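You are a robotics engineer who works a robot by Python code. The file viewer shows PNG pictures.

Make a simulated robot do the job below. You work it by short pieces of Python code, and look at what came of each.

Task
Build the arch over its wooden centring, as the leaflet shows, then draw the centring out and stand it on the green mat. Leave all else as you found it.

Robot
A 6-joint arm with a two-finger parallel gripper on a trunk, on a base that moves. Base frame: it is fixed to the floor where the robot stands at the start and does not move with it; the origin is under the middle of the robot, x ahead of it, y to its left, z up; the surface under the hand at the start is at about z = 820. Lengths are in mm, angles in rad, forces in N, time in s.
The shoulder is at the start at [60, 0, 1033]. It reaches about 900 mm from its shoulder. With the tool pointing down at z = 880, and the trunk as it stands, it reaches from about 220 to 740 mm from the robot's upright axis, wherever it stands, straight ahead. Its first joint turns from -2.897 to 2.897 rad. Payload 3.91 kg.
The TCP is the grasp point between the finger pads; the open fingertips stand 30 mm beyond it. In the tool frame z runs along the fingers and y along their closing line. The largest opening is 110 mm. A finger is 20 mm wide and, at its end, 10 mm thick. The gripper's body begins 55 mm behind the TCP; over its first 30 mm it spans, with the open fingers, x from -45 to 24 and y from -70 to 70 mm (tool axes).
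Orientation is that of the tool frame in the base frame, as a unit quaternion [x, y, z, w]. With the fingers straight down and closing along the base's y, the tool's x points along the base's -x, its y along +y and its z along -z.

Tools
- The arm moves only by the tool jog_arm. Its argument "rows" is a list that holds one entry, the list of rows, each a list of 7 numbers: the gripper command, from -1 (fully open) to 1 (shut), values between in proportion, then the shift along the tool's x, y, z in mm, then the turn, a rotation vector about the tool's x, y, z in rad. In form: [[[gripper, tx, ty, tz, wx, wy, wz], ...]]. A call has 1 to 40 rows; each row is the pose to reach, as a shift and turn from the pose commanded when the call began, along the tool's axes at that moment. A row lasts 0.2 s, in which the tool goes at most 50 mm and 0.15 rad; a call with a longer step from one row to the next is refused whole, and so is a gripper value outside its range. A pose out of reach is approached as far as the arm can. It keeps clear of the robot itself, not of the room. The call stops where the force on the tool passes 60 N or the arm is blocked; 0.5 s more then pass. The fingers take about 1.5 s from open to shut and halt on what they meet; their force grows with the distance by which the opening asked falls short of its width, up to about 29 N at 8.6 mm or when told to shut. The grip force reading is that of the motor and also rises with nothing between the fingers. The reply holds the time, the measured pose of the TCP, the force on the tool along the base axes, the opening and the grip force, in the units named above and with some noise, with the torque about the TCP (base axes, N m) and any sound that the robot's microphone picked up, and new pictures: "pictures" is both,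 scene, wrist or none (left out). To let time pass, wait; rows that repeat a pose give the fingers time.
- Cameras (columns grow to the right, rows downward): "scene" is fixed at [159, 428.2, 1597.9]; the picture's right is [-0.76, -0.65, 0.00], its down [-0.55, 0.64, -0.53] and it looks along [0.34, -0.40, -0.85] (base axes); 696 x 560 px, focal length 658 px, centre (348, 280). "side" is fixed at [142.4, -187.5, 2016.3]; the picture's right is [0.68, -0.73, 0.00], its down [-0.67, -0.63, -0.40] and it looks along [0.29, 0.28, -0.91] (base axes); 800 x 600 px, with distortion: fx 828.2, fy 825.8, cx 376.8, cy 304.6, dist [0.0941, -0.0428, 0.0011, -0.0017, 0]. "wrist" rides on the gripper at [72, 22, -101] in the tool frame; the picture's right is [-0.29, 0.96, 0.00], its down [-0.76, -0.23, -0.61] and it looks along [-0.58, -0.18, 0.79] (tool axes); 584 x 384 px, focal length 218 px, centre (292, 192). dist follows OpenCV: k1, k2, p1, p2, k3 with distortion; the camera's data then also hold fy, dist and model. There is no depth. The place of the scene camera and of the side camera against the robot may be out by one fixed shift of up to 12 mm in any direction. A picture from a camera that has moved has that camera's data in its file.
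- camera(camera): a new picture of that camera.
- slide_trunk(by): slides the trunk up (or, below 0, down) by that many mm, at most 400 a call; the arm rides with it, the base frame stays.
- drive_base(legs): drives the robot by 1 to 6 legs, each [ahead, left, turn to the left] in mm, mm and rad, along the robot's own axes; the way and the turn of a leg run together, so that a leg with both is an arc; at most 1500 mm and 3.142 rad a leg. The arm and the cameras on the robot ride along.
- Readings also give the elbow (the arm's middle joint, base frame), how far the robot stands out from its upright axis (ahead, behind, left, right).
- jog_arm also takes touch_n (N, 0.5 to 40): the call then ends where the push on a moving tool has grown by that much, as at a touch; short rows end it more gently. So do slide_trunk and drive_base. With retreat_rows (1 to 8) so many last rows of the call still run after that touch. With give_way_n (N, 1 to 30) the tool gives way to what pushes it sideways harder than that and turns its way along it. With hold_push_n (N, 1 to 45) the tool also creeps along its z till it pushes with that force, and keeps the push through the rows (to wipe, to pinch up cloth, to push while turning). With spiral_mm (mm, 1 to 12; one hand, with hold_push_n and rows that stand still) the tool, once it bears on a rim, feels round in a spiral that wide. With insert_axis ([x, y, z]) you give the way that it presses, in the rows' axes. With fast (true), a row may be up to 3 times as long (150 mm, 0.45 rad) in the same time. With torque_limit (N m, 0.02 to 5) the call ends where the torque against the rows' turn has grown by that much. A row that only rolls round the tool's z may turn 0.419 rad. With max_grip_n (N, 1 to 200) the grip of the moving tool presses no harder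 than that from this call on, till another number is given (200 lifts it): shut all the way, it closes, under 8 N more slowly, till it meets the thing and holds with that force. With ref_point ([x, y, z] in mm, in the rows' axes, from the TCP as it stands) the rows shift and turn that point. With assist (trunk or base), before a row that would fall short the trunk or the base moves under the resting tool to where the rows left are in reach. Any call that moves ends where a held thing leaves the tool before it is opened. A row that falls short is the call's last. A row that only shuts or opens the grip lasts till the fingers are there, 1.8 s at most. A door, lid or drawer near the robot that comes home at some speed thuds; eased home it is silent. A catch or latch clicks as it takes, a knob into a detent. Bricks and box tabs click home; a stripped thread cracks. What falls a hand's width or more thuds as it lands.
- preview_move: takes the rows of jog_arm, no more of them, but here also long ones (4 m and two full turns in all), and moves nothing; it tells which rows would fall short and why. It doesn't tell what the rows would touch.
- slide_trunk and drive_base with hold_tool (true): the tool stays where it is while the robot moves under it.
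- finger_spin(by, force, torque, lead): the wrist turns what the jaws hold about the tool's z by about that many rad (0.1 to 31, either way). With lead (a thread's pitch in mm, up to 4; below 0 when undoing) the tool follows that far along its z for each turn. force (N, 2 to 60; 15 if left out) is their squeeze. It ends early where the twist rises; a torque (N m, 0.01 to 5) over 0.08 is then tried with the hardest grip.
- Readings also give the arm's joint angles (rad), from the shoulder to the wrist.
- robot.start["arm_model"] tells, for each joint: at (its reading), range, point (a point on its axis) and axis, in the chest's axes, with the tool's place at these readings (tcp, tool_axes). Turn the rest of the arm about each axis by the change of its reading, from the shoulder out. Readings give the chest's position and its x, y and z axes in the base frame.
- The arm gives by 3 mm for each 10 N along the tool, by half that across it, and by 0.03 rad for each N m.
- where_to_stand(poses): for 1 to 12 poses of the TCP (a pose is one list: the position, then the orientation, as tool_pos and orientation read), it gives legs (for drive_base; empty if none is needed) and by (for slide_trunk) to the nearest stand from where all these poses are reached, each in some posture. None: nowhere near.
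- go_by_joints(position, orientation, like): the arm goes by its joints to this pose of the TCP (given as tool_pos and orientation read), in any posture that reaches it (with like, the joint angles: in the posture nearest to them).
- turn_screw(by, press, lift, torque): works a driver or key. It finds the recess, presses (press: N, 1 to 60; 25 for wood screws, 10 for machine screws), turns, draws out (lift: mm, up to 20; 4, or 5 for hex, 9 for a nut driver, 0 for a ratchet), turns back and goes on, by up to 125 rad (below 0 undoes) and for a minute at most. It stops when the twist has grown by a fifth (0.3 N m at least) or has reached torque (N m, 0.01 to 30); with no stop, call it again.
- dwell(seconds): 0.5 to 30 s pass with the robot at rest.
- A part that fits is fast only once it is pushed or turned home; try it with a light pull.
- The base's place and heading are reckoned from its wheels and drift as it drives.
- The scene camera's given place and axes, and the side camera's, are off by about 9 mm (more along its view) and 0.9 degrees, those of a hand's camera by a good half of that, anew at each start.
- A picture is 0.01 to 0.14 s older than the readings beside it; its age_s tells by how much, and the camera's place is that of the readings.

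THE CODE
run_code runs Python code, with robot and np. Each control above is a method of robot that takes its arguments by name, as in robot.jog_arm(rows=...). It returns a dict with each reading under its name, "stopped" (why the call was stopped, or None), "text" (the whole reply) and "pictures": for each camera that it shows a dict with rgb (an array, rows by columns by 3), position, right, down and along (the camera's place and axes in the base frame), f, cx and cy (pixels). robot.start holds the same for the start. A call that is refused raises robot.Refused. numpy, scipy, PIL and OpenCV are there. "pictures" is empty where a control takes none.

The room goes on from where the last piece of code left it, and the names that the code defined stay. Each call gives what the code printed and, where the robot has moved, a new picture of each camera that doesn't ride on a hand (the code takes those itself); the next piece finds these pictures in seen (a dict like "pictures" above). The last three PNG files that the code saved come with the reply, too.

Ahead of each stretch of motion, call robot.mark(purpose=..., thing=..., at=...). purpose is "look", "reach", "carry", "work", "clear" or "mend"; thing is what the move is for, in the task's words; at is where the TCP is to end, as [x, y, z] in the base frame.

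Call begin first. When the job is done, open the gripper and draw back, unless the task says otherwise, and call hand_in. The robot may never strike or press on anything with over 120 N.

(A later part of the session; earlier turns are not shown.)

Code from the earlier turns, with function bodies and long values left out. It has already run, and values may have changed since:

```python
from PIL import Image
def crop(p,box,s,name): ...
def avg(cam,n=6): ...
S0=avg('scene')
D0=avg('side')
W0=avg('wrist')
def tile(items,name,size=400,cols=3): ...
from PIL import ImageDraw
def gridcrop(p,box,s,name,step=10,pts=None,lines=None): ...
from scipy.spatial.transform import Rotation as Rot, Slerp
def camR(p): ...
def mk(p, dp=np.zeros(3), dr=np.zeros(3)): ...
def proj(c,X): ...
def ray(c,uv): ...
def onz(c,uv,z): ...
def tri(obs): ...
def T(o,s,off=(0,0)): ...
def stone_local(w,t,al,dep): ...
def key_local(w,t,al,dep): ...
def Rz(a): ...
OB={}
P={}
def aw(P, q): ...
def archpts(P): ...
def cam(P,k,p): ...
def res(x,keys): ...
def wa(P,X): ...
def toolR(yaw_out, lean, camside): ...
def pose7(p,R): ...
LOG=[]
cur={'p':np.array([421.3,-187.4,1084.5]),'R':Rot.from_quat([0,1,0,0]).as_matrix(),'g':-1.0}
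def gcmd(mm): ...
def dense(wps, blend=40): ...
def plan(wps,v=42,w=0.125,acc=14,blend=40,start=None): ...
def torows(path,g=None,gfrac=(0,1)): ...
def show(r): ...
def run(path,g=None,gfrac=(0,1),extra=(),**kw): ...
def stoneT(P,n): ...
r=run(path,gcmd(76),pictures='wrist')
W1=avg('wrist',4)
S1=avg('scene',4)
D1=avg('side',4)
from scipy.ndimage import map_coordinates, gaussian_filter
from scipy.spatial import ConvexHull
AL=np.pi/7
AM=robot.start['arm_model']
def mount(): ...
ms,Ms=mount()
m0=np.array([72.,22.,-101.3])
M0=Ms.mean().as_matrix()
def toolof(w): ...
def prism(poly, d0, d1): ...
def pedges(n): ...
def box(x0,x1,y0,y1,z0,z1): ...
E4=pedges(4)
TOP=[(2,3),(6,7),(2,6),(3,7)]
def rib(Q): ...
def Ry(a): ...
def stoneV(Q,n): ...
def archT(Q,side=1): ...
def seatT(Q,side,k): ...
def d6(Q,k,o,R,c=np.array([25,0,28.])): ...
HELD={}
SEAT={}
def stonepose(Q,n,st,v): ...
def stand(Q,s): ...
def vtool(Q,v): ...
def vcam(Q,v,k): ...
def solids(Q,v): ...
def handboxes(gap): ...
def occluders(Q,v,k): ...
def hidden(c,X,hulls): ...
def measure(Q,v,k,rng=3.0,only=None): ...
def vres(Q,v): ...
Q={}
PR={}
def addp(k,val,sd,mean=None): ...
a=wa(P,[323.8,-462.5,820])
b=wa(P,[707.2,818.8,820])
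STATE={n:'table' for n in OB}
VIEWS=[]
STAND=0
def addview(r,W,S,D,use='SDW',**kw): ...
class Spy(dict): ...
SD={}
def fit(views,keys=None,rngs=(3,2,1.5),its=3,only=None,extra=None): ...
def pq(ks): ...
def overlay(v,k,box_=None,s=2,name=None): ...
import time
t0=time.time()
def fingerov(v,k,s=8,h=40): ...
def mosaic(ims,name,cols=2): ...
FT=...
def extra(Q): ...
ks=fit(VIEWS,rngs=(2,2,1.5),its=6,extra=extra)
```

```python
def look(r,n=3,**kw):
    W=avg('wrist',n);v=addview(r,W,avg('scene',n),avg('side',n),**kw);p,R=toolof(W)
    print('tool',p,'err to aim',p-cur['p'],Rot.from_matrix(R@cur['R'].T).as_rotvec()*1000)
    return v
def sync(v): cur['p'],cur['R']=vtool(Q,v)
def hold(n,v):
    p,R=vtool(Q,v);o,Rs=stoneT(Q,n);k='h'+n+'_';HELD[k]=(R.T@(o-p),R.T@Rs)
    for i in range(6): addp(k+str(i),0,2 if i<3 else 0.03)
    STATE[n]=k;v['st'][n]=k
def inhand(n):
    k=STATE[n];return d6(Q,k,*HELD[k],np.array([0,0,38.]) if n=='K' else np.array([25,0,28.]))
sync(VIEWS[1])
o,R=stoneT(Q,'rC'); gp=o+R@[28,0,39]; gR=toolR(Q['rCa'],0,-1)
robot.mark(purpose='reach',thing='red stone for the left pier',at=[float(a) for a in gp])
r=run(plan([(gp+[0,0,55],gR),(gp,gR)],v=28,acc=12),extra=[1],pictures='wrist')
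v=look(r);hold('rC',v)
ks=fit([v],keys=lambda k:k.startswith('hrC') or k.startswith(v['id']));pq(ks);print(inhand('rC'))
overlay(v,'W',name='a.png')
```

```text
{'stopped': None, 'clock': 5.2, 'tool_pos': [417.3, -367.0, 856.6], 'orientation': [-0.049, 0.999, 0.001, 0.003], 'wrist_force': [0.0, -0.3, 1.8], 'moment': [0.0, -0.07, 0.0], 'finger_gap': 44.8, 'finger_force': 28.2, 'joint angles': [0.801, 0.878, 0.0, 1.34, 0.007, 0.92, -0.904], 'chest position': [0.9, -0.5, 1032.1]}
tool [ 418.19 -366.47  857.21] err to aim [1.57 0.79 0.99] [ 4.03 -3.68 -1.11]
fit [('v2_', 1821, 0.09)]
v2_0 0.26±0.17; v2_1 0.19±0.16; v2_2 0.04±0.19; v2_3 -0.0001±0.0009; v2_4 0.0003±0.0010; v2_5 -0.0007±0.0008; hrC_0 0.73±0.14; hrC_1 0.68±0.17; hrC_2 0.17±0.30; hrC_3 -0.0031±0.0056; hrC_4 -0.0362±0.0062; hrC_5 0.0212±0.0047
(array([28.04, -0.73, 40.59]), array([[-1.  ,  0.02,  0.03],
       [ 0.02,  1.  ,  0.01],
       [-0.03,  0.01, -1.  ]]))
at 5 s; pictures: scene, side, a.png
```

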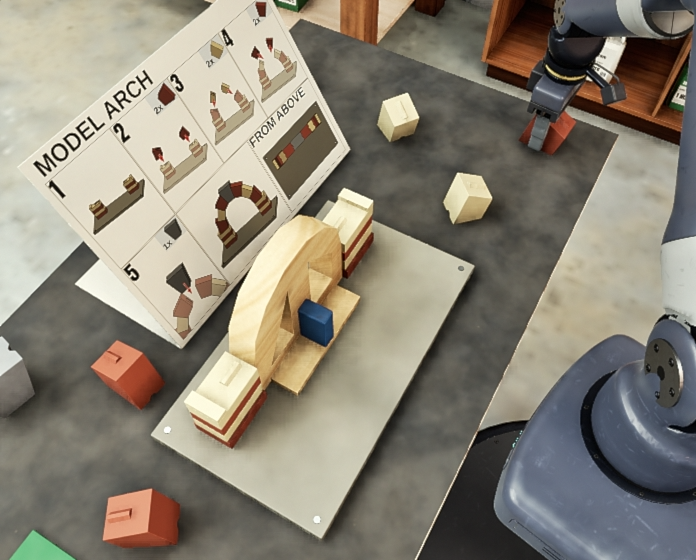

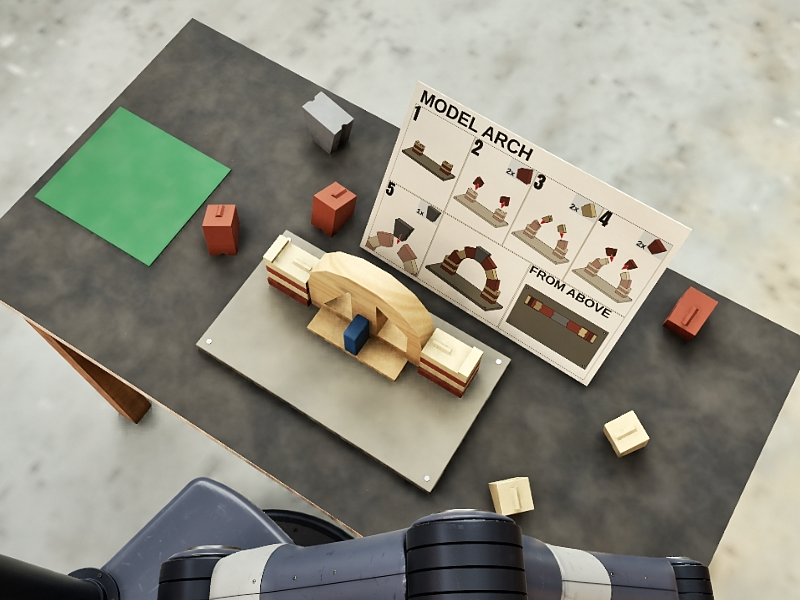

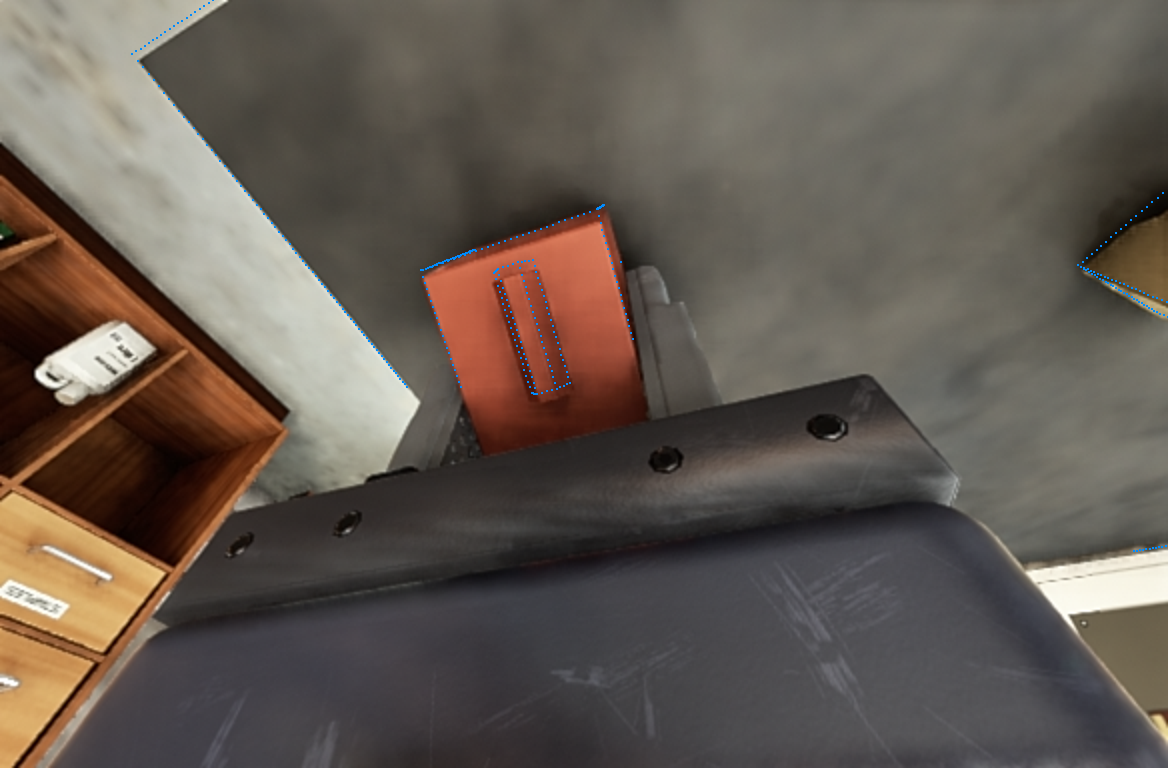

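```python
for vv in VIEWS:
    for i in range(6): PR[vv['id']+str(i)]=(0,1.0 if i<3 else 0.004)
for i in range(6): Q[f'hrC_{i}']=0
v['st']['rC']='table'
ks=fit([v],keys=lambda k:k.startswith(v['id']),rngs=(6,5,3,2),its=6);pq(ks)
ks=fit(VIEWS,rngs=(3,2,1.5),its=6,extra=extra);pq(ks)
ms,Ms=mount();print(ms,(Ms*Ms.mean().inv()).as_rotvec()*1000)
def fk(q,r):
    R=np.eye(3);t=np.zeros(3)
    for i in range(7):
        a=np.array(AM['axis'][i])
        if not a.any(): continue
        Ri=Rot.from_rotvec(a/np.linalg.norm(a)*(q[i]-AM['at'][i])).as_matrix();p=np.array(AM['point'][i]);t=t+R@(p-Ri@p);R=R@Ri
    Cx=np.array(r['chest axes']).T
    return np.array(r['chest position'])+Cx@(R@AM['tcp']+t),Cx@R@np.array(AM['tool_axes']).T
for vv in VIEWS: print(vv['r']['tool_pos'],toolof(vv['W'])[0],fk(vv['r']['joint angles'],vv['r'])[0],vtool(Q,vv)[0])
overlay(v,'W',name='a.png')
```

```text
fit [('v2_', 1841, 0.09)]
v2_0 1.90±0.06; v2_1 -0.34±0.07; v2_2 0.63±0.14; v2_3 0.0018±0.0010; v2_4 -0.0019±0.0016; v2_5 -0.0011±0.0004
fit [('v0_', 1999, 0.09), ('v1_', 1988, 0.09), ('v2_', 1838, 0.08)]
S0 -3.50±2.60; S1 0.42±1.38; S2 0.70±2.80; S3 0.0123±0.0004; S4 0.0054±0.0017; S5 0.0030±0.0027; biasS 0.59±0.06; D0 -1.98±1.33; D1 4.67±1.55; D2 -4.45±3.10; D3 0.0032±0.0006; D4 -0.0038±0.0015; D5 0.0006±0.0029; biasD 0.09±0.05; W0 6.40±0.50; W1 2.25±0.46; W2 0.70±0.70; W3 -0.0036±0.0023; W4 -0.0023±0.0027; W5 -0.0019±0.0028; biasW 0.56±0.09; ax 485.66±1.66; ay 156.22±1.55; zt 913.47±1.01; Ri 100.30±0.34; li 160.32±0.52; lo 175.73±0.57; lh 8.34±0.22; pd 44.62±0.17; ztab 818.67±1.15; zp 833.28±1.14; plu 209.12±0.68; plvf 69.23±0.29; plvn -169.21±0.56; ayaw 0.1835±0.0032; rAx 617.16±2.32; rAy 343.93±2.19; rAa -3.0439±0.0040; rBx 460.71±2.54; rBy 462.56±2.46; rBa -2.3854±0.0038; Kx 697.76±2.72; Ky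 453.31±2.59; Ka 1.5364±0.0049; cAx 594.68±1.08; cAy -223.25±0.88; cAa -0.4087±0.0057; cBx 420.45±0.83; cBy -180.56±0.72; cBa 0.9656±0.0039; rCx 389.60±0.74; rCy -369.60±0.72; rCa 0.1054±0.0038; rDx 803.26±1.65; rDy -190.12±1.41; rDa 0.1170±0.0054; R 97.97±0.42; tr 59.47±0.21; tc 44.51±0.18; tK 76.83±0.35; sd 44.42±0.15; rb0 6.00±1.00; rb1 36.00±1.00; rbh 4.00±1.00; rbt 5.00±1.00; rbw 10.00±1.00; Rc 98.75±0.36; cz 0.59±0.37; cd 35.53±0.14; cu 0.10±0.10; cv -0.07±0.13; cyaw 0.0009±0.0009; fu 79.58±0.27; fv 58.05±0.24; fh 10.60±0.29; tyaw 0.0005±0.0003; lyaw -0.0387±0.0005; tu0 -577.30±1.85; tv0 -268.35±0.88; tu1 617.34±2.02; tv1 347.36±1.15; lu0 -320.40±1.04; lu1 99.64±0.35; lv0 108.78±0.42; lv1 260.47±0.88; lz0 -90.00±0.51; lz1 169.34±0.68; v0_0 0.67±0.69; v0_1 -0.67±0.72; v0_2 0.38±0.69; v0_3 0.0002±0.0023; v0_4 0.0004±0.0024; v0_5 -0.0002±0.0022; v1_0 -1.41±0.63; v1_1 0.47±0.63; v1_2 -0.31±0.59; v1_3 -0.0000±0.0023; v1_4 -0.0001±0.0025; v1_5 0.0012±0.0022; v2_0 0.76±0.62; v2_1 0.01±0.62; v2_2 -0.08±0.68; v2_3 0.0021±0.0023; v2_4 -0.0007±0.0025; v2_5 -0.0007±0.0022
[[  72.8    22.1  -101.71]
 [  72.6    22.29 -102.51]
 [  70.87   22.18 -102.1 ]] [[ 0.47 -0.8  -0.27]
 [ 0.82 -0.55  0.87]
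 [-1.3   1.35 -0.61]]
[422.1, -187.3, 1084.1] [ 421.32 -187.14 1084.52] [ 421.17 -187.4  1084.82] [ 420.65 -187.81 1084.14]
[413.6, -372.3, 941.9] [ 412.96 -372.14  943.1 ] [ 413.89 -371.64  943.4 ] [ 414.31 -371.52  943.41]
[417.3, -367.0, 856.6] [ 418.19 -366.47  857.21] [ 417.38 -367.09  856.11] [ 417.43 -366.54  857.29]
at 5 s; pictures: a.png
```

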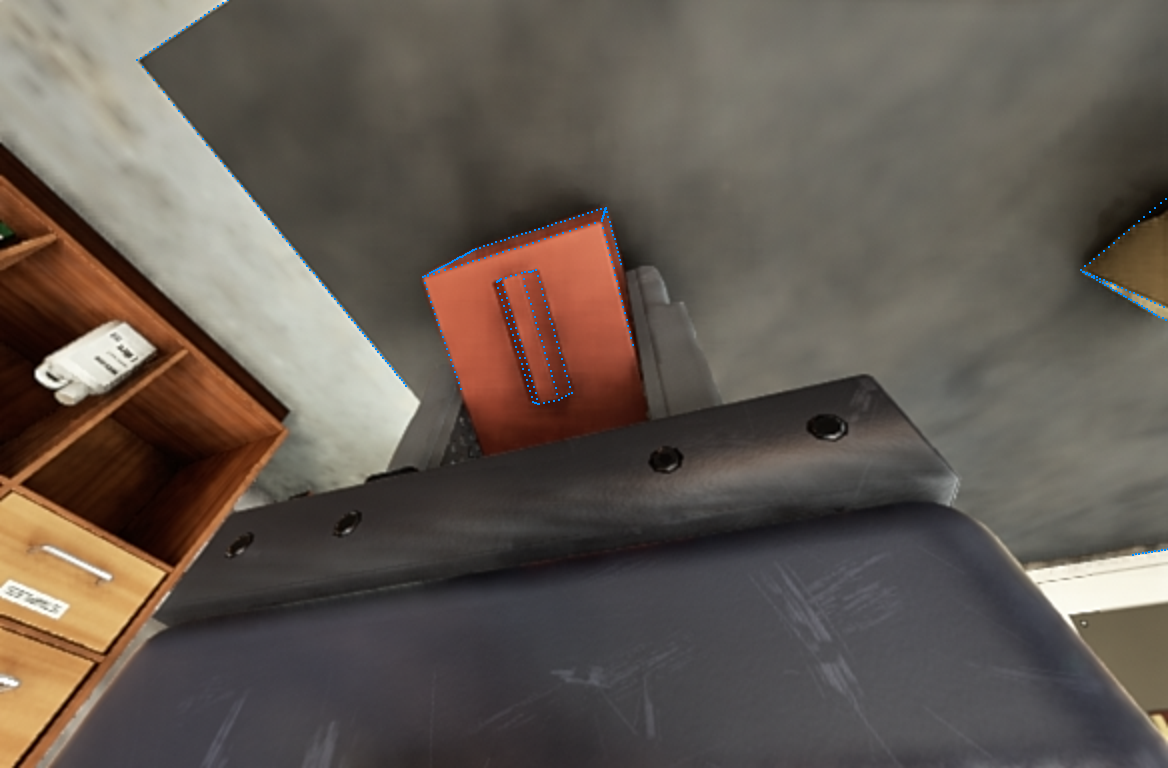

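```python
def setprior(vv):
    r=vv['r'];p0,R0=toolof(vv['W']);p1,R1=fk(r['joint angles'],r);p=(p0+p1+np.array(r['tool_pos']))/3
    Rm=Rot.from_matrix([R0,R1,Rot.from_quat(r['orientation']).as_matrix()]).mean().as_matrix()
    d=np.r_[R0.T@(p-p0),Rot.from_matrix(R0.T@Rm).as_rotvec()]
    for i in range(6): PR[vv['id']+str(i)]=(d[i],0.6 if i<3 else 0.002)
    return d
for vv in VIEWS: setprior(vv)
def look(r,n=3,**kw):
    v=addview(r,avg('wrist',n),avg('scene',n),avg('side',n),**kw);d=setprior(v)
    for i in range(6): Q[v['id']+str(i)]=d[i]
    p,R=vtool(Q,v);print('tool',p,'err to aim',p-cur['p'],Rot.from_matrix(R@cur['R'].T).as_rotvec()*1000)
    return v
def hold(n,v):
    # the pads square and centre the stone; its place along them is as it stood
    p,R=vtool(Q,v);o,Rs=stoneT(Q,n);k='h'+n+'_';oh,Rh=R.T@(o-p),R.T@Rs;print('in hand raw',oh,Rh[:,1]*1000)
    y=np.array([0,np.sign(Rh[1,1]),0]);x=Rh[:,0]*[1,0,1];x/=np.linalg.norm(x);HELD[k]=(oh*[1,0,1],np.array([x,y,np.cross(x,y)]).T)
    for i,s in enumerate((1,0.4,1,0.005,0.015,0.005)): addp(k+str(i),0,s)
    STATE[n]=k
ks=fit(VIEWS,rngs=(1.5,),its=6,extra=extra)
hold('rC',v)
for k in ('v2_',): pass
def toolfor(n,o,R):
    oh,Rh=inhand(n);Rt=R@Rh.T;return o-Rt@oh,Rt
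RA=100.3
def seatT(Q,side,k):
    o,R=archT(Q,side)
    if k==3: return o+[0,0,RA*np.cos(AL/2)],R
    R=R@Ry(k*AL);return o+R@[RA,0,0],R
SEAT['rC']=(1,0)
o,R=seatT(Q,1,0);tp,tR=toolfor('rC',o,R);hp=tp+R@[4,0,24]
Rm=lambda f,A,B:Slerp([0,1],Rot.from_matrix([A,B]))(f).as_matrix()
path=plan([(cur['p']+[0,15,150],cur['R'],80),(np.r_[hp[:2]+[-25,-270],1090],Rm(0.7,cur['R'],tR),120),(np.r_[hp[:2]+R[:2,0]*8,1090],tR,60),(hp,tR)],v=45)
print(len(path),tp,robot.preview_move(rows=[torows(path)])['text'])
robot.mark(purpose='carry',thing='red stone onto the left pier',at=[float(a) for a in tp])
r=run(path,pictures='wrist');v=look(r)
ks=fit([v],keys=lambda k:k.startswith('hrC') or k.startswith(v['id']),rngs=(5,4,3,2),its=5);pq(ks)
ks=fit(VIEWS,rngs=(3,2,1.5),its=6,extra=extra);pq(ks);print(inhand('rC'))
overlay(v,'W',name='a.png');overlay(v,'S',(120,240,340,470),5,name='b.png')
```

```text
fit [('v0_', 2000, 0.09), ('v1_', 1989, 0.09), ('v2_', 1838, 0.09)]
in hand raw [28.11 -0.38 38.77] [  4.39 999.99   1.39]
25 [463.76 283.09 951.75] every row is in reach
{'stopped': None, 'clock': 11.0, 'tool_pos': [463.3, 287.9, 976.6], 'orientation': [0.768, -0.641, -0.002, -0.003], 'wrist_force': [-0.7, 0.0, -0.5], 'moment': [0.01, -0.02, 0.0], 'finger_gap': 44.8, 'finger_force': 28.8, 'joint angles': [-0.618, 0.646, 0.0, 1.326, 0.005, 1.164, -1.136], 'chest position': [0.7, 1.6, 1032.5]}
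tool [462.7  288.53 976.71] err to aim [-0.34  1.5   0.96] [ 0.25 -1.15 -0.55]
fit [('v3_', 1539, 0.11)]
hrC_0 0.08±0.09; hrC_1 -0.26±0.09; hrC_2 0.14±0.27; hrC_3 -0.0015±0.0028; hrC_4 0.0103±0.0027; hrC_5 0.0013±0.0023; v3_0 2.45±0.08; v3_1 -0.72±0.06; v3_2 -1.13±0.11; v3_3 0.0007±0.0004; v3_4 0.0010±0.0007; v3_5 0.0016±0.0004
fit [('v0_', 2001, 0.09), ('v1_', 1993, 0.09), ('v2_', 1839, 0.09), ('v3_', 1536, 0.1)]
S0 -4.94±0.83; S1 1.54±0.64; S2 -2.47±1.08; S3 0.0121±0.0004; S4 0.0057±0.0007; S5 0.0032±0.0010; biasS 0.57±0.06; D0 -2.60±0.83; D1 3.51±0.76; D2 -7.99±1.32; D3 0.0031±0.0005; D4 -0.0040±0.0007; D5 0.0010±0.0011; biasD 0.09±0.04; W0 6.44±0.27; W1 2.49±0.34; W2 0.31±0.54; W3 -0.0017±0.0012; W4 -0.0020±0.0012; W5 -0.0016±0.0013; biasW 0.48±0.07; ax 486.03±0.51; ay 158.02±0.53; zt 912.90±0.68; Ri 100.79±0.15; li 160.97±0.22; lo 176.44±0.24; lh 8.22±0.19; pd 44.79±0.10; ztab 817.44±0.71; zp 832.26±0.72; plu 209.98±0.28; plvf 69.53±0.18; plvn -169.86±0.25; ayaw 0.1832±0.0012; rAx 618.17±0.72; rAy 346.45±0.79; rAa -3.0443±0.0023; rBx 461.13±0.77; rBy 465.61±0.86; rBa -2.3854±0.0023; Kx 699.14±0.86; Ky 456.34±0.96; Ka 1.5356±0.0032; cAx 595.37±0.56; cAy -222.98±0.46; cAa -0.4087±0.0045; cBx 420.49±0.42; cBy -180.00±0.37; cBa 0.9653±0.0025; rCx 389.46±0.51; rCy -369.84±0.46; rCa 0.1047±0.0025; rDx 804.76±0.77; rDy -189.79±0.63; rDa 0.1161±0.0040; R 98.61±0.28; tr 59.74±0.11; tc 44.75±0.12; tK 77.24±0.22; sd 44.63±0.07; rb0 6.00±1.00; rb1 36.00±1.00; rbh 4.00±1.00; rbt 5.00±1.00; rbw 10.00±1.00; Rc 99.13±0.18; cz 0.25±0.30; cd 35.65±0.09; cu 0.07±0.08; cv 0.10±0.11; cyaw 0.0008±0.0007; fu 79.93±0.13; fv 58.38±0.16; fh 10.52±0.25; tyaw 0.0003±0.0003; lyaw -0.0388±0.0005; tu0 -579.61±0.75; tv0 -269.32±0.37; tu1 620.02±0.86; tv1 348.76±0.52; lu0 -321.71±0.44; lu1 99.97±0.18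; lv0 109.30±0.25; lv1 261.68±0.41; lz0 -90.72±0.39; lz1 169.71±0.41; v0_0 0.47±0.37; v0_1 -0.16±0.39; v0_2 0.34±0.36; v0_3 0.0012±0.0012; v0_4 -0.0004±0.0014; v0_5 0.0001±0.0011; v1_0 -1.33±0.39; v1_1 0.14±0.39; v1_2 0.24±0.33; v1_3 0.0004±0.0013; v1_4 -0.0012±0.0014; v1_5 0.0013±0.0011; v2_0 0.88±0.38; v2_1 -0.26±0.39; v2_2 0.87±0.35; v2_3 0.0026±0.0013; v2_4 -0.0018±0.0015; v2_5 -0.0005±0.0011; hrC_0 -0.07±0.33; hrC_1 -0.15±0.25; hrC_2 0.13±0.59; hrC_3 -0.0016±0.0029; hrC_4 0.0103±0.0030; hrC_5 0.0023±0.0026; v3_0 1.01±0.55; v3_1 -0.08±0.56; v3_2 -0.92±0.32; v3_3 0.0012±0.0011; v3_4 -0.0002±0.0013; v3_5 0.0013±0.0011
(array([28.46, -0.25, 38.37]), array([[-1.  ,  0.  , -0.02],
       [ 0.  ,  1.  ,  0.  ],
       [ 0.02,  0.  , -1.  ]]))
at 11 s; pictures: scene, side, a.png, b.png
```

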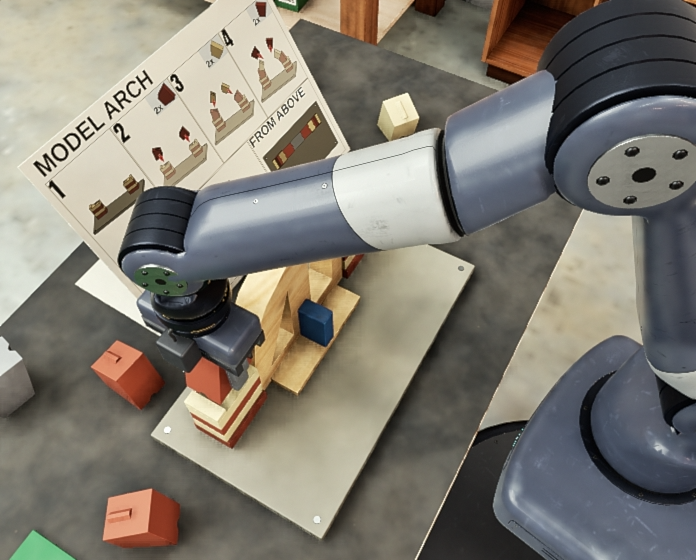

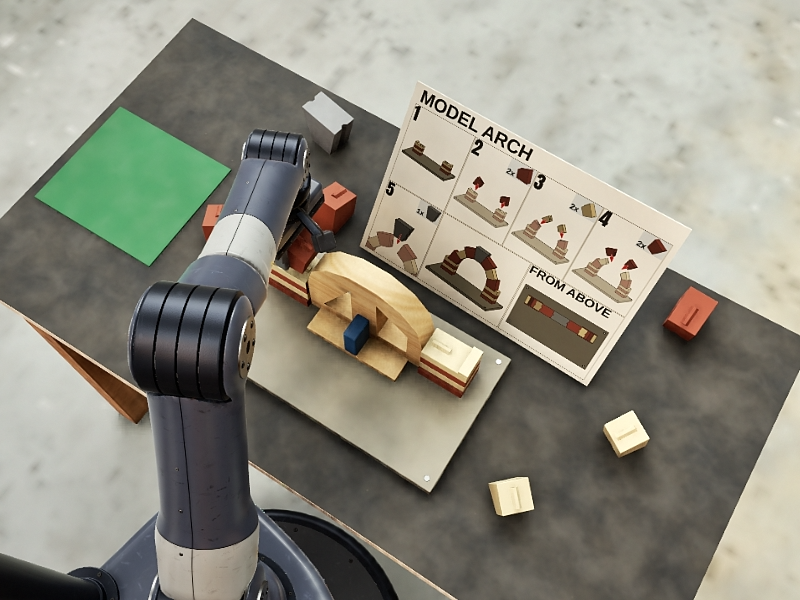

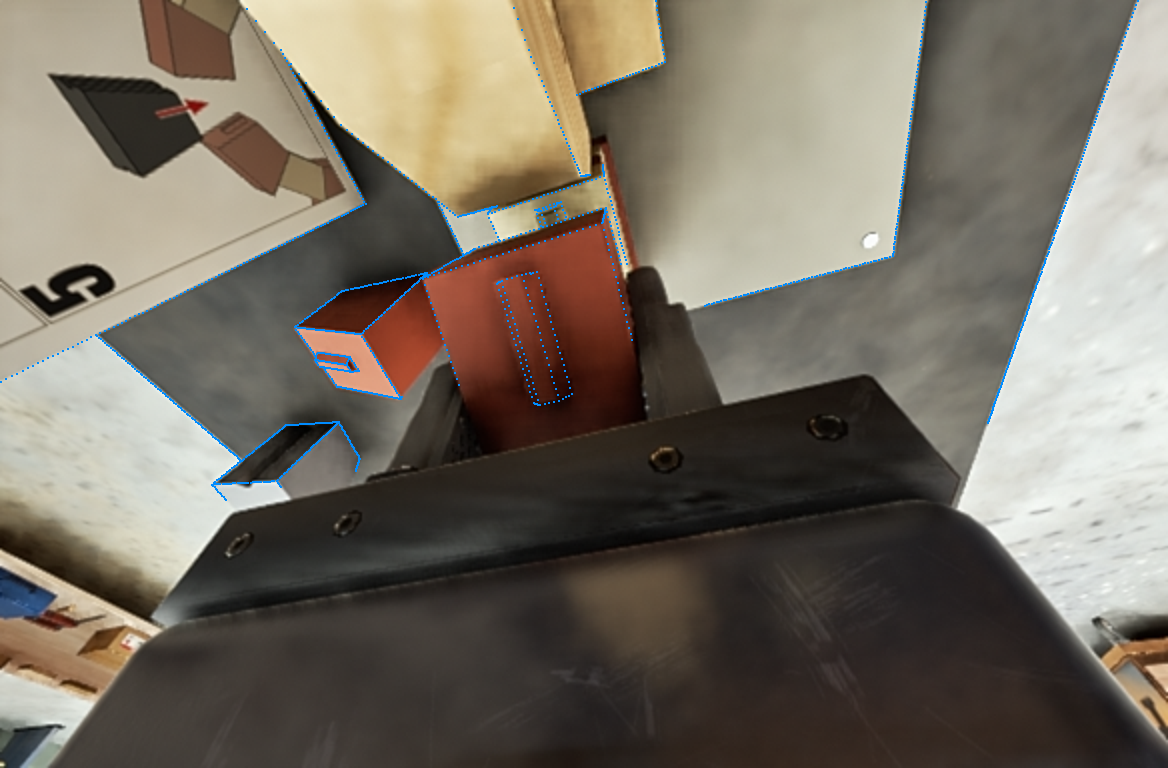

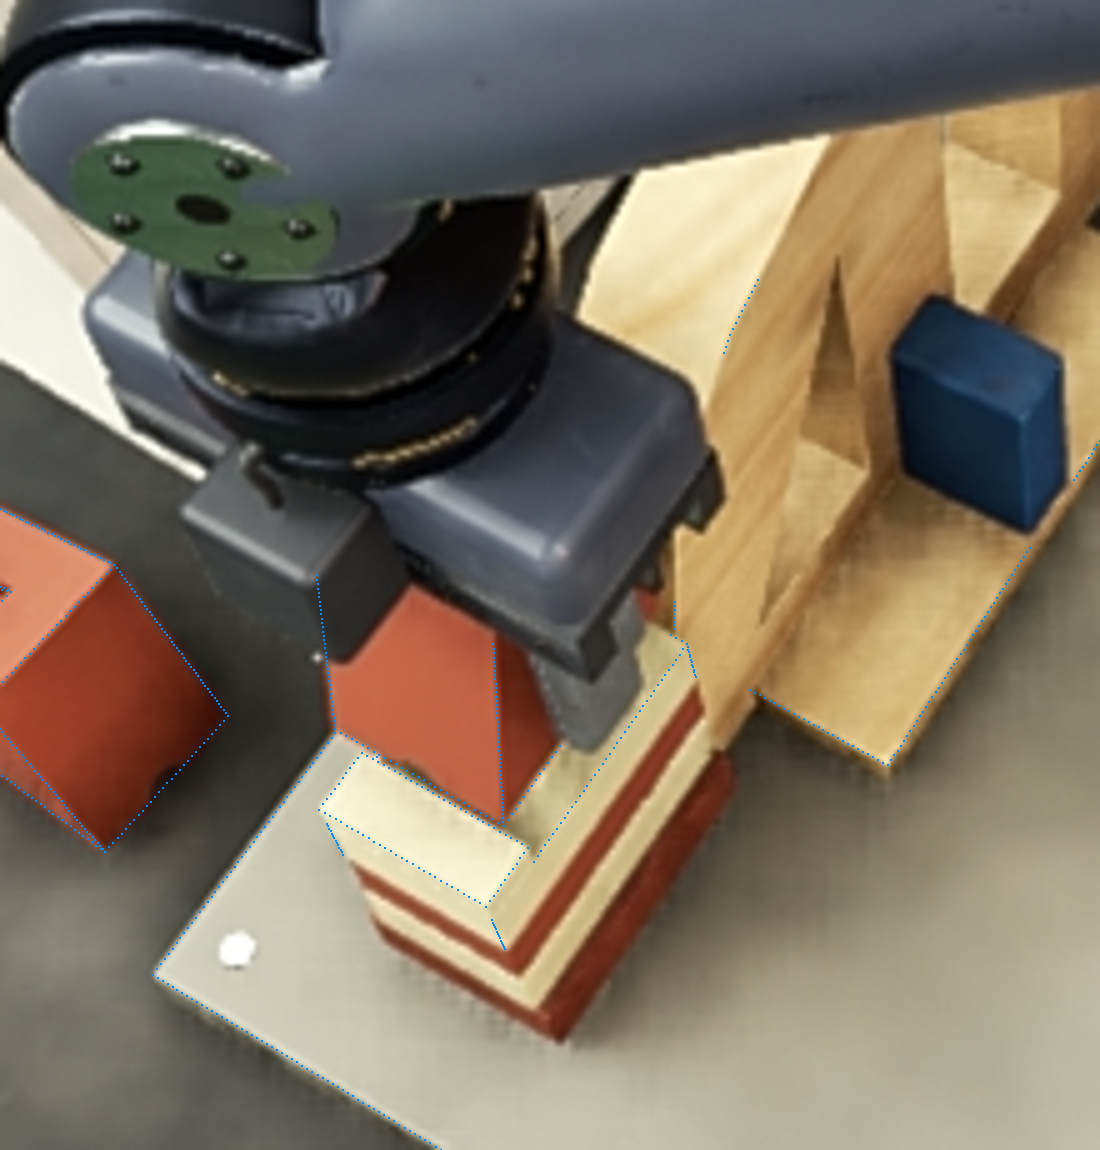

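```python
def handboxes(gap):
    g=gap/2
    return [box(-11.5,11.5,g-1,g+12,0,31.5),box(-11.5,11.5,-g-12,-g+1,0,31.5),box(-12,12,g-1,g+18,-56,12),box(-12,12,-g-18,-g+1,-56,12),box(-26,26,-59,59,-105,-54),box(-48,42,-42,42,-205,-100),box(-48,0,-22,22,-110,-60)]
PR['hrC_4']=(0,0.003)
ks=fit([v],keys=lambda k:k.startswith('hrC') or k.startswith(v['id']),rngs=(2,1.5),its=5);pq(ks)
RA=100.1
def rel(n,v):
    o,R=stonepose(Q,n,v['st'][n],v);os_,Rs=seatT(Q,*SEAT[n]);c=np.array([0,0,38.]) if n=='K' else np.array([Q['t'+n[0]]/2,0,0])
    d=Rs.T@(o+R@c-os_)-c;w=Rot.from_matrix(Rs.T@R).as_rotvec()*1000;print(n,'from seat (out, across, up)',d,'mrad',w);return d,w
rel('rC',v);sync(v)
o,R=seatT(Q,1,0);tp,tR=toolfor('rC',o,R)
path=plan([(tp+R@[-0.5,0,13],tR,4),(tp+R@[-0.3,0,5],tR,2),(tp+R@[0,0,-0.6],tR)],v=3.5,acc=2)
robot.mark(purpose='carry',thing='red stone onto the left pier',at=[float(a) for a in tp])
r=run(path,touch_n=4,pictures='wrist');v=look(r)
ks=fit([v],keys=lambda k:k.startswith(v['id']),rngs=(4,3,2,1.5),its=5);pq(ks);rel('rC',v)
overlay(v,'W',name='a.png');overlay(v,'S',(120,240,340,470),5,name='b.png')
```

```text
fit [('v3_', 1527, 0.1)]
hrC_0 -0.04±0.09; hrC_1 -0.12±0.09; hrC_2 0.32±0.26; hrC_3 -0.0011±0.0028; hrC_4 0.0044±0.0021; hrC_5 0.0014±0.0023; v3_0 1.02±0.08; v3_1 -0.07±0.06; v3_2 -0.93±0.10; v3_3 0.0012±0.0003; v3_4 -0.0002±0.0007; v3_5 0.0012±0.0004
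rC from seat (out, across, up) [ 4.09 -1.06 25.71] mrad [-1.05  5.19 -0.83]
{'stopped': "stopped in row 10: the force on the tool changed by as much as was asked; the commanded pose now lies on the row's line, as far along as the tool got", 'clock': 13.7, 'tool_pos': [462.2, 284.3, 952.5], 'orientation': [0.768, -0.641, -0.002, -0.003], 'wrist_force': [0.6, -0.8, -1.0], 'moment': [0.03, -0.01, 0.01], 'finger_gap': 44.8, 'finger_force': 28.7, 'joint angles': [-0.611, 0.674, 0.0, 1.361, 0.005, 1.101, -1.143], 'chest position': [0.7, 1.7, 1032.5]}
clock: 13.7
tool_pos: [462.2, 284.3, 952.5]
orientation: [0.768, -0.641, -0.002, -0.003]
wrist_force: [0.6, -0.8, -1.0]
moment: [0.03, -0.01, 0.01]
finger_gap: 44.8
finger_force: 28.7
joint angles: [-0.611, 0.674, 0.0, 1.361, 0.005, 1.101, -1.143]
elbow: [228.0, 118.6, 1333.9]
joints allow a turn about the tool's z of: [4.014, -1.745]
trunk travel left (down, up): [-473.0, 117.0]
robot x, y, heading: [0.9, -1.4, -0.004]
stands out: [522.0, 296.0, 337.0, 296.0]
chest position: [0.7, 1.7, 1032.5]
chest axes: [[1.0, 0.0, -0.0007], [0.0, 1.0, -0.0011], [0.0007, 0.0011, 1.0]]
stopped in row 10: the force on the tool changed by as much as was asked; the commanded pose now lies on the row's line, as far along as the tool got
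tool [462.42 284.11 952.66] err to aim [ 0.22 -0.19  0.16] [-1.1   0.36  1.05]
fit [('v4_', 1439, 0.11)]
v4_0 -0.87±0.07; v4_1 -0.40±0.05; v4_2 -0.42±0.08; v4_3 0.0001±0.0003; v4_4 0.0006±0.0005; v4_5 0.0012±0.0004
rC from seat (out, across, up) [ 0.36 -0.24  1.18] mrad [-0.82  5.43 -1.17]
at 14 s; pictures: scene, side, a.png, b.png
```

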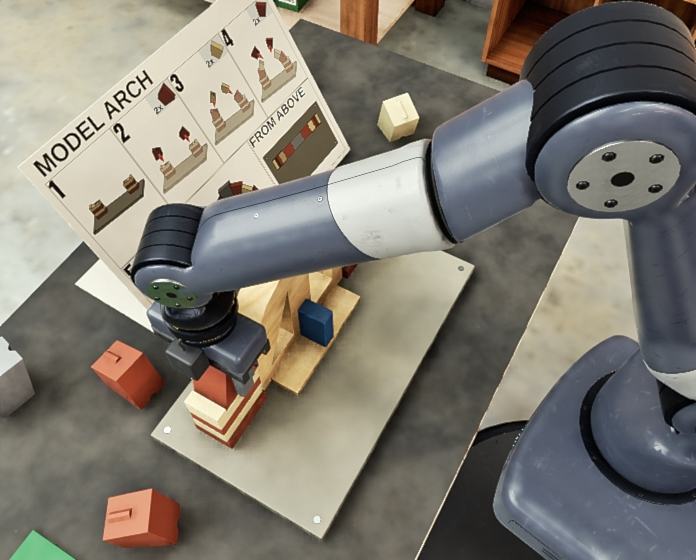

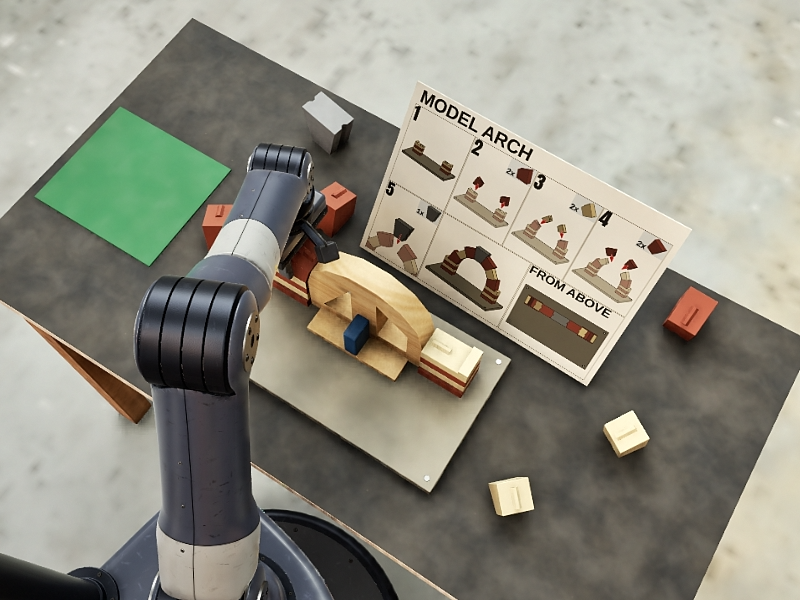

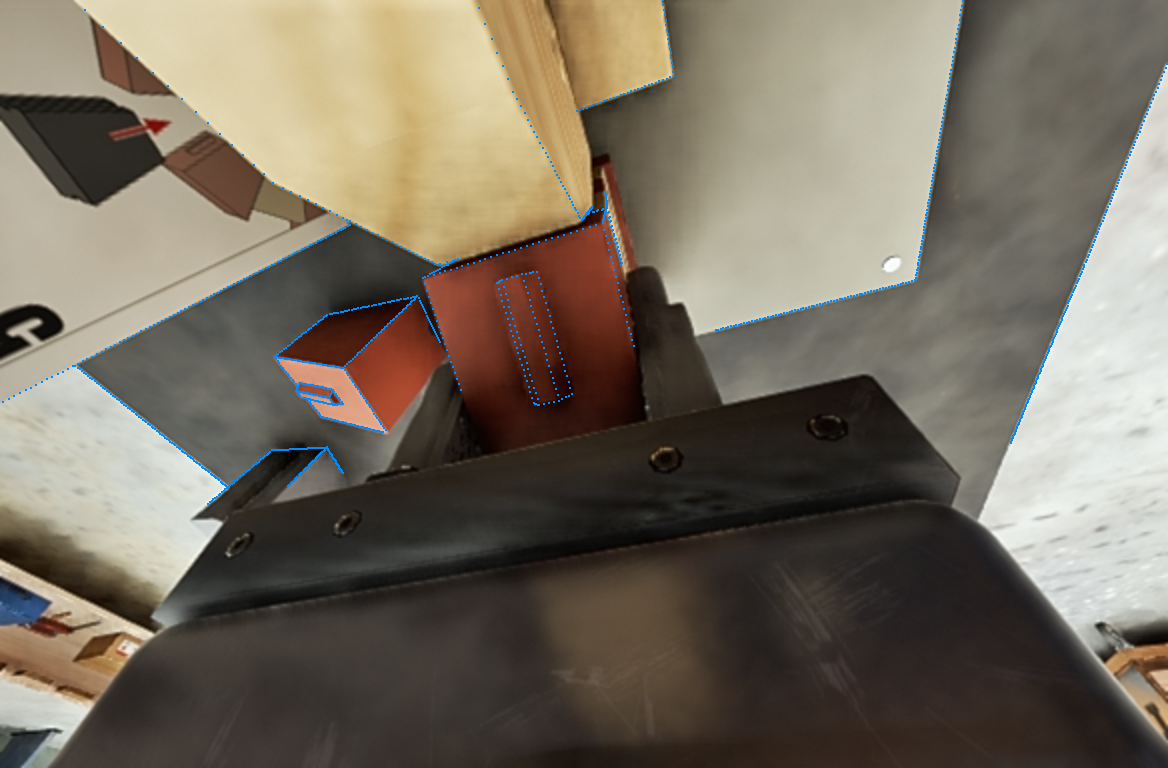

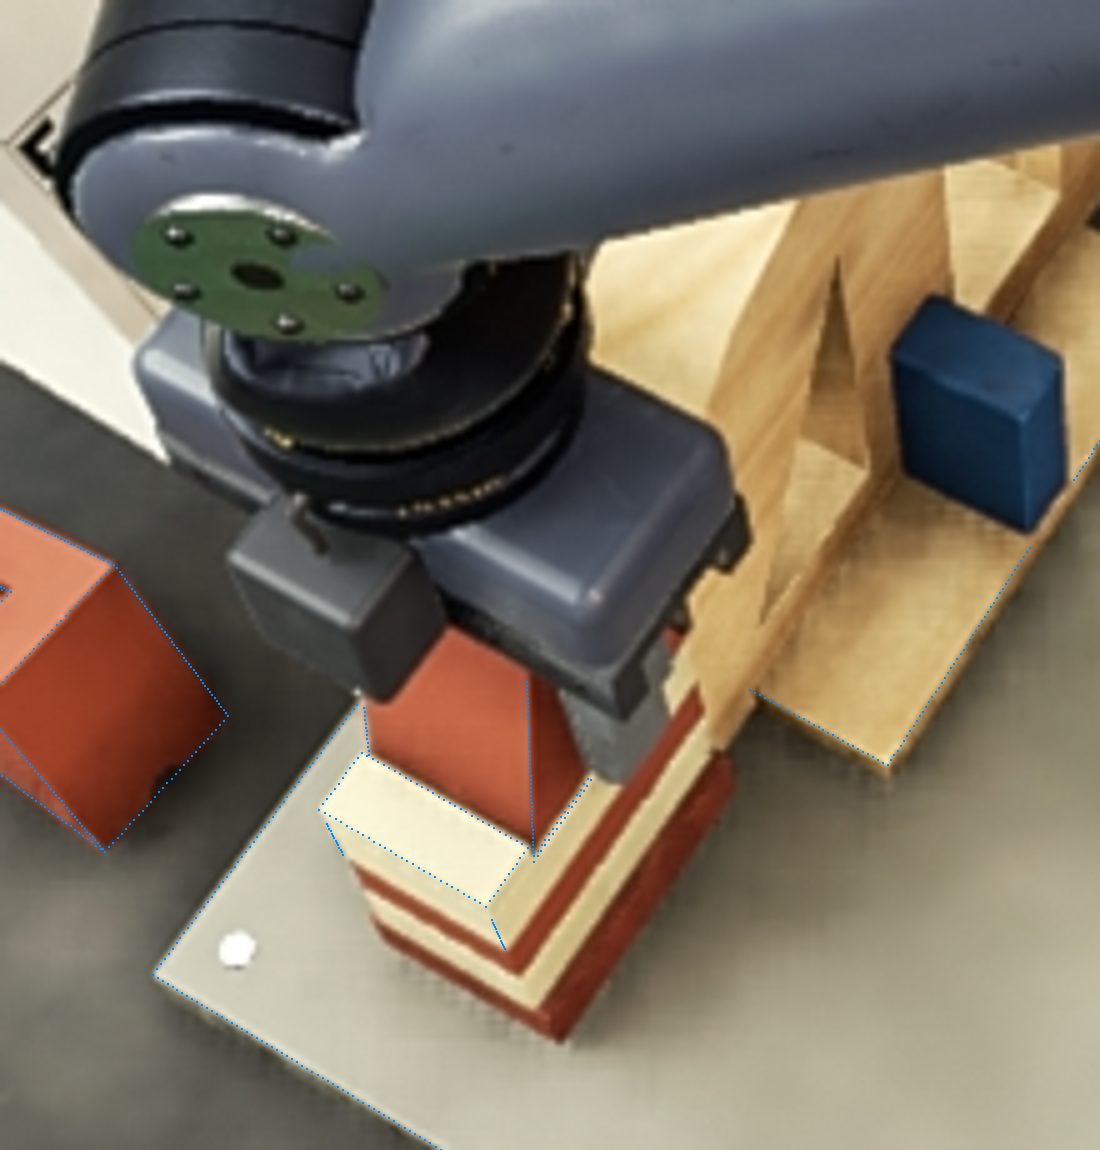

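```python
def placed(n):
    k='a'+n+'_'
    for i in range(6): addp(k+str(i),0,2 if i<3 else 0.02)
    STATE[n]=k
def release(path,gmm=76,**kw):
    return run([(cur['p'],cur['R'])]+path,gcmd(gmm),**kw)
sync(v)
ep=np.array([480,-130,1075.]);eR=toolR(Q['rDa'],-0.1,-1)
path=plan([(cur['p']+[0,0,130],cur['R'],70),(ep,eR)],v=45)
print(len(path),robot.preview_move(rows=[torows(path)])['text'])
robot.mark(purpose='clear',thing='red stone on the left pier',at=[float(a) for a in ep])
r=release(path,pictures='wrist');placed('rC');v=look(r)
ks=fit([v],keys=lambda k:k.startswith(v['id']) or k.startswith('arC'),rngs=(4,3,2,1.5),its=5);pq(ks);rel('rC',v)
overlay(v,'S',(120,240,340,470),5,name='a.png');overlay(v,'D',(230,200,400,370),6,name='b.png')
```

```text
20 every row is in reach
{'stopped': None, 'clock': 19.5, 'tool_pos': [480.9, -131.5, 1071.0], 'orientation': [-0.059, 0.997, 0.005, 0.053], 'wrist_force': [-1.1, 1.3, 0.7], 'moment': [-0.01, -0.02, 0.03], 'finger_gap': 75.3, 'finger_force': 0.1, 'joint angles': [0.328, 0.361, 0.0, 1.447, 0.052, 1.239, -0.461], 'chest position': [1.3, 1.1, 1032.3]}
tool [ 480.   -131.47 1071.01] err to aim [ 0.   -1.47 -3.99] [ 4.79 -5.38  3.  ]
fit [('v5_', 1968, 0.1)]
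arC_0 -0.26±0.20; arC_1 -1.05±0.22; arC_2 -0.53±0.40; arC_3 -0.0025±0.0060; arC_4 0.0149±0.0053; arC_5 0.0005±0.0047; v5_0 -0.74±0.20; v5_1 0.62±0.19; v5_2 -1.12±0.15; v5_3 0.0005±0.0007; v5_4 -0.0010±0.0009; v5_5 0.0017±0.0005
rC from seat (out, across, up) [-0.67 -1.12 -0.6 ] mrad [-2.45 14.94  0.48]
at 20 s; pictures: scene, side, a.png, b.png
```

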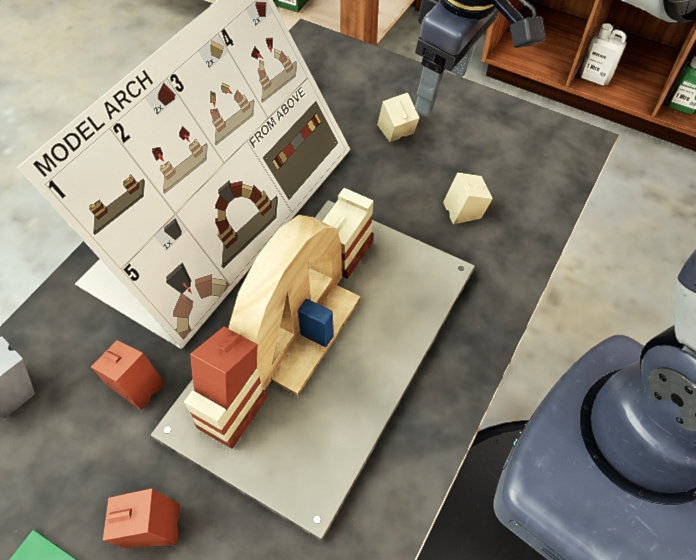

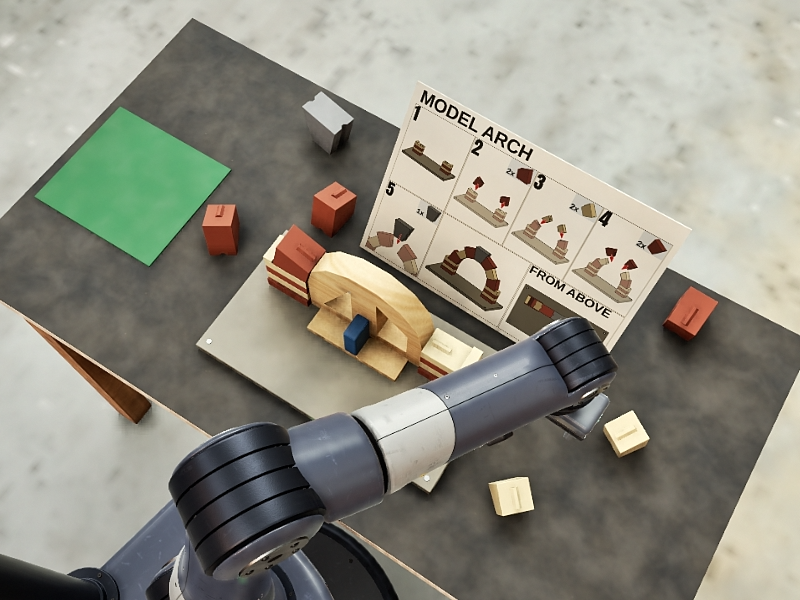

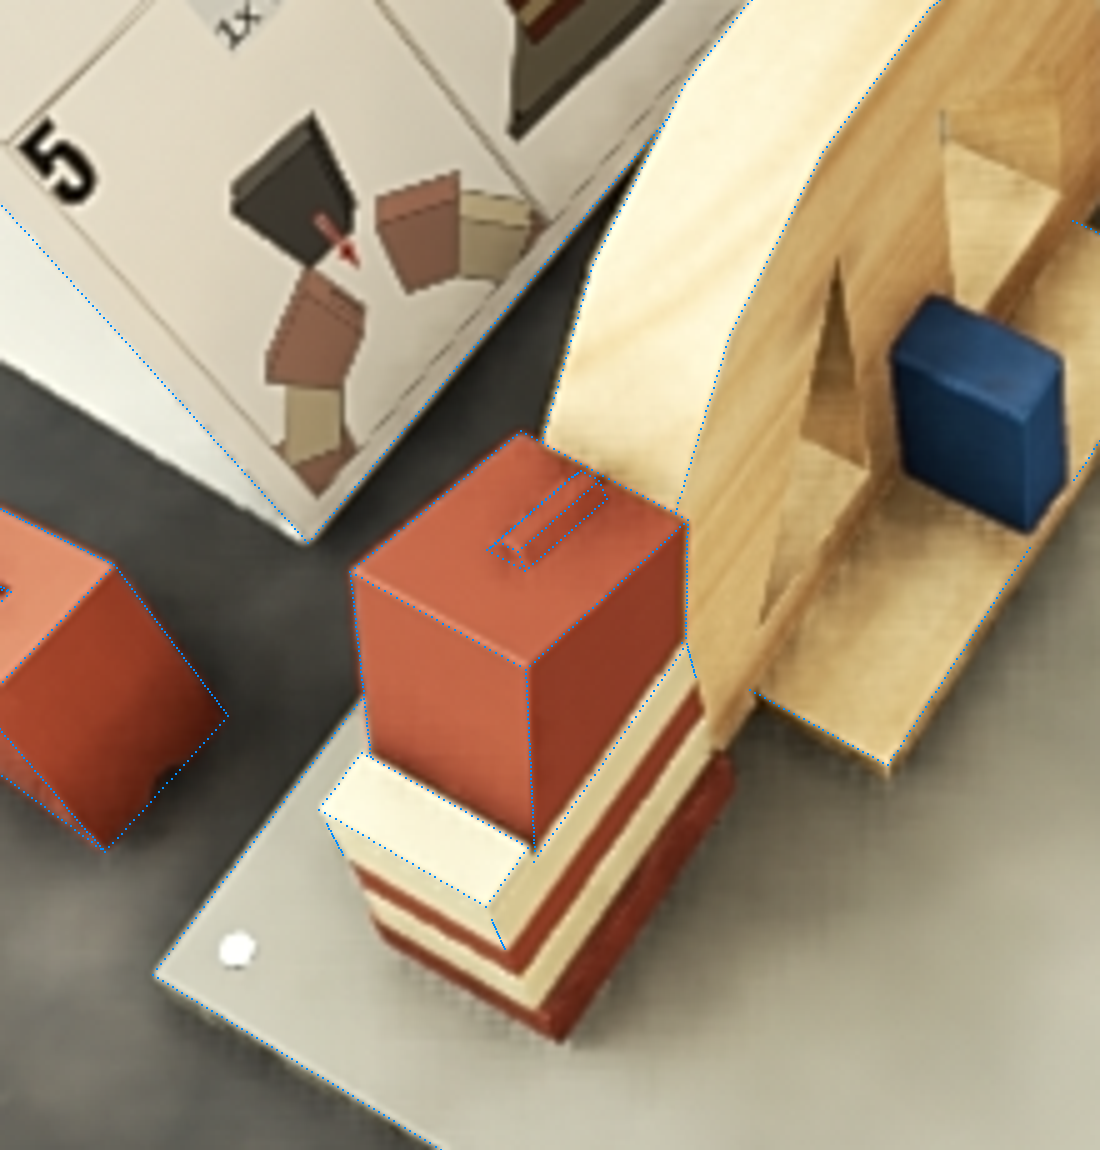

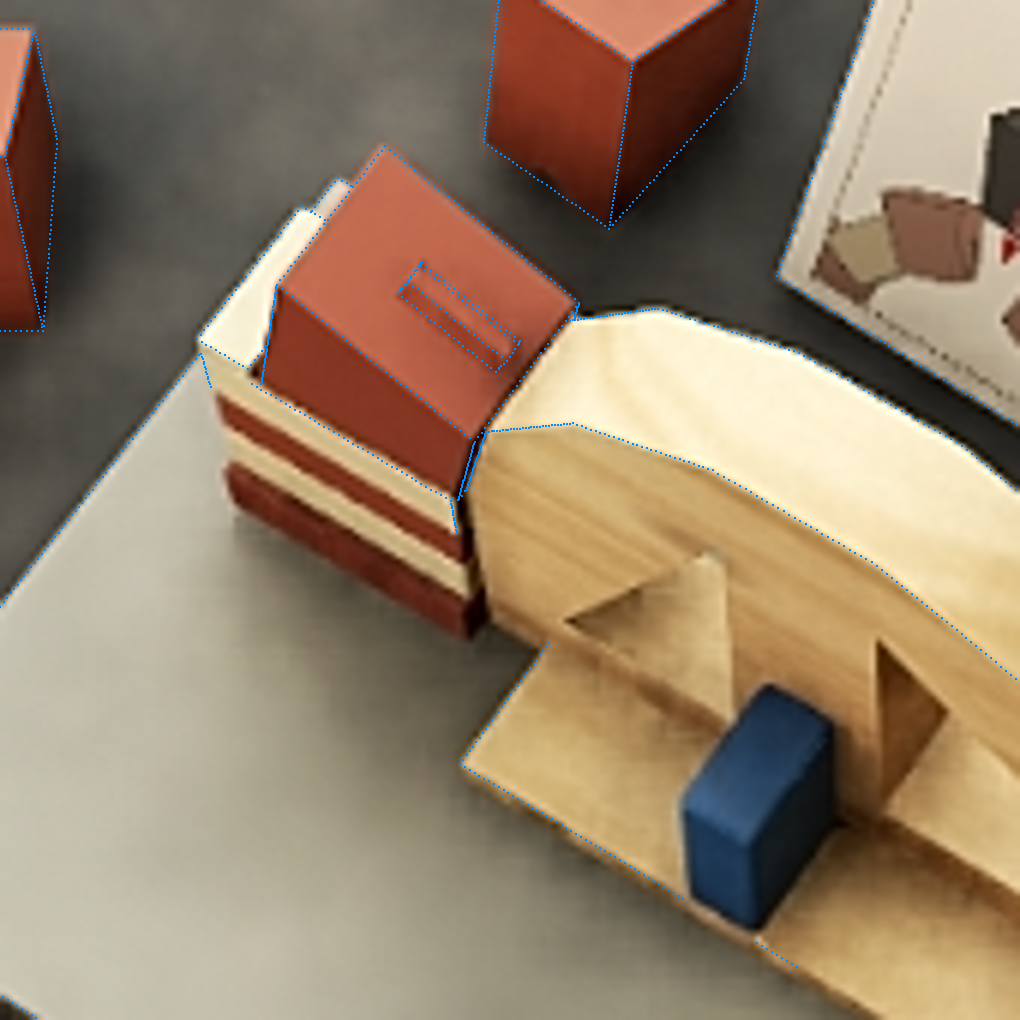

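```python
o,R=stoneT(Q,'rD');gp=o+R@[26,0,39]
robot.mark(purpose='reach',thing='red stone for the right pier',at=[float(a) for a in gp])
r=robot.drive_base(legs=[[55,-195,0]]);print(r['text']);LOG.append(r)
STAND=1;addp('st1x',0,8);addp('st1y',0,8);addp('st1a',0,0.02)
v=look(r);print(v['S']['position'],v['D']['position'],v['S']['right'],v['D']['right'])
overlay(v,'S',name='a.png');overlay(v,'D',s=1.6,name='b.png');overlay(v,'W',name='c.png')
```

```text
clock: 21.2
tool_pos: [533.7, -324.3, 1071.4]
orientation: [-0.06, 0.997, 0.007, 0.051]
wrist_force: [0.4, 0.3, -0.1]
moment: [-0.01, -0.02, -0.02]
finger_gap: 75.3
finger_force: 0.0
joint angles: [0.328, 0.367, 0.0, 1.44, 0.054, 1.248, -0.461]
elbow: [210.7, -229.1, 1383.9]
trunk travel left (down, up): [-473.0, 117.0]
robot x, y, heading: [52.7, -196.1, -0.001]
stands out: [521.0, 296.0, 296.0, 296.0]
chest position: [54.2, -193.6, 1033.4]
chest axes: [[1.0, 0.0023, -0.0004], [-0.0023, 1.0, -0.0007], [0.0004, 0.0007, 1.0]]
tool [ 533.81 -324.73 1071.35] err to aim [  53.81 -194.73   -3.65] [ 8.4  -0.34  5.24]
[ 159.   428.2 1597.9] [ 142.4 -187.5 2016.3] [-0.76 -0.65  0.  ] [ 0.68 -0.73  0.  ]
at 21 s; pictures: scene, side, a.png, b.png, c.png
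```

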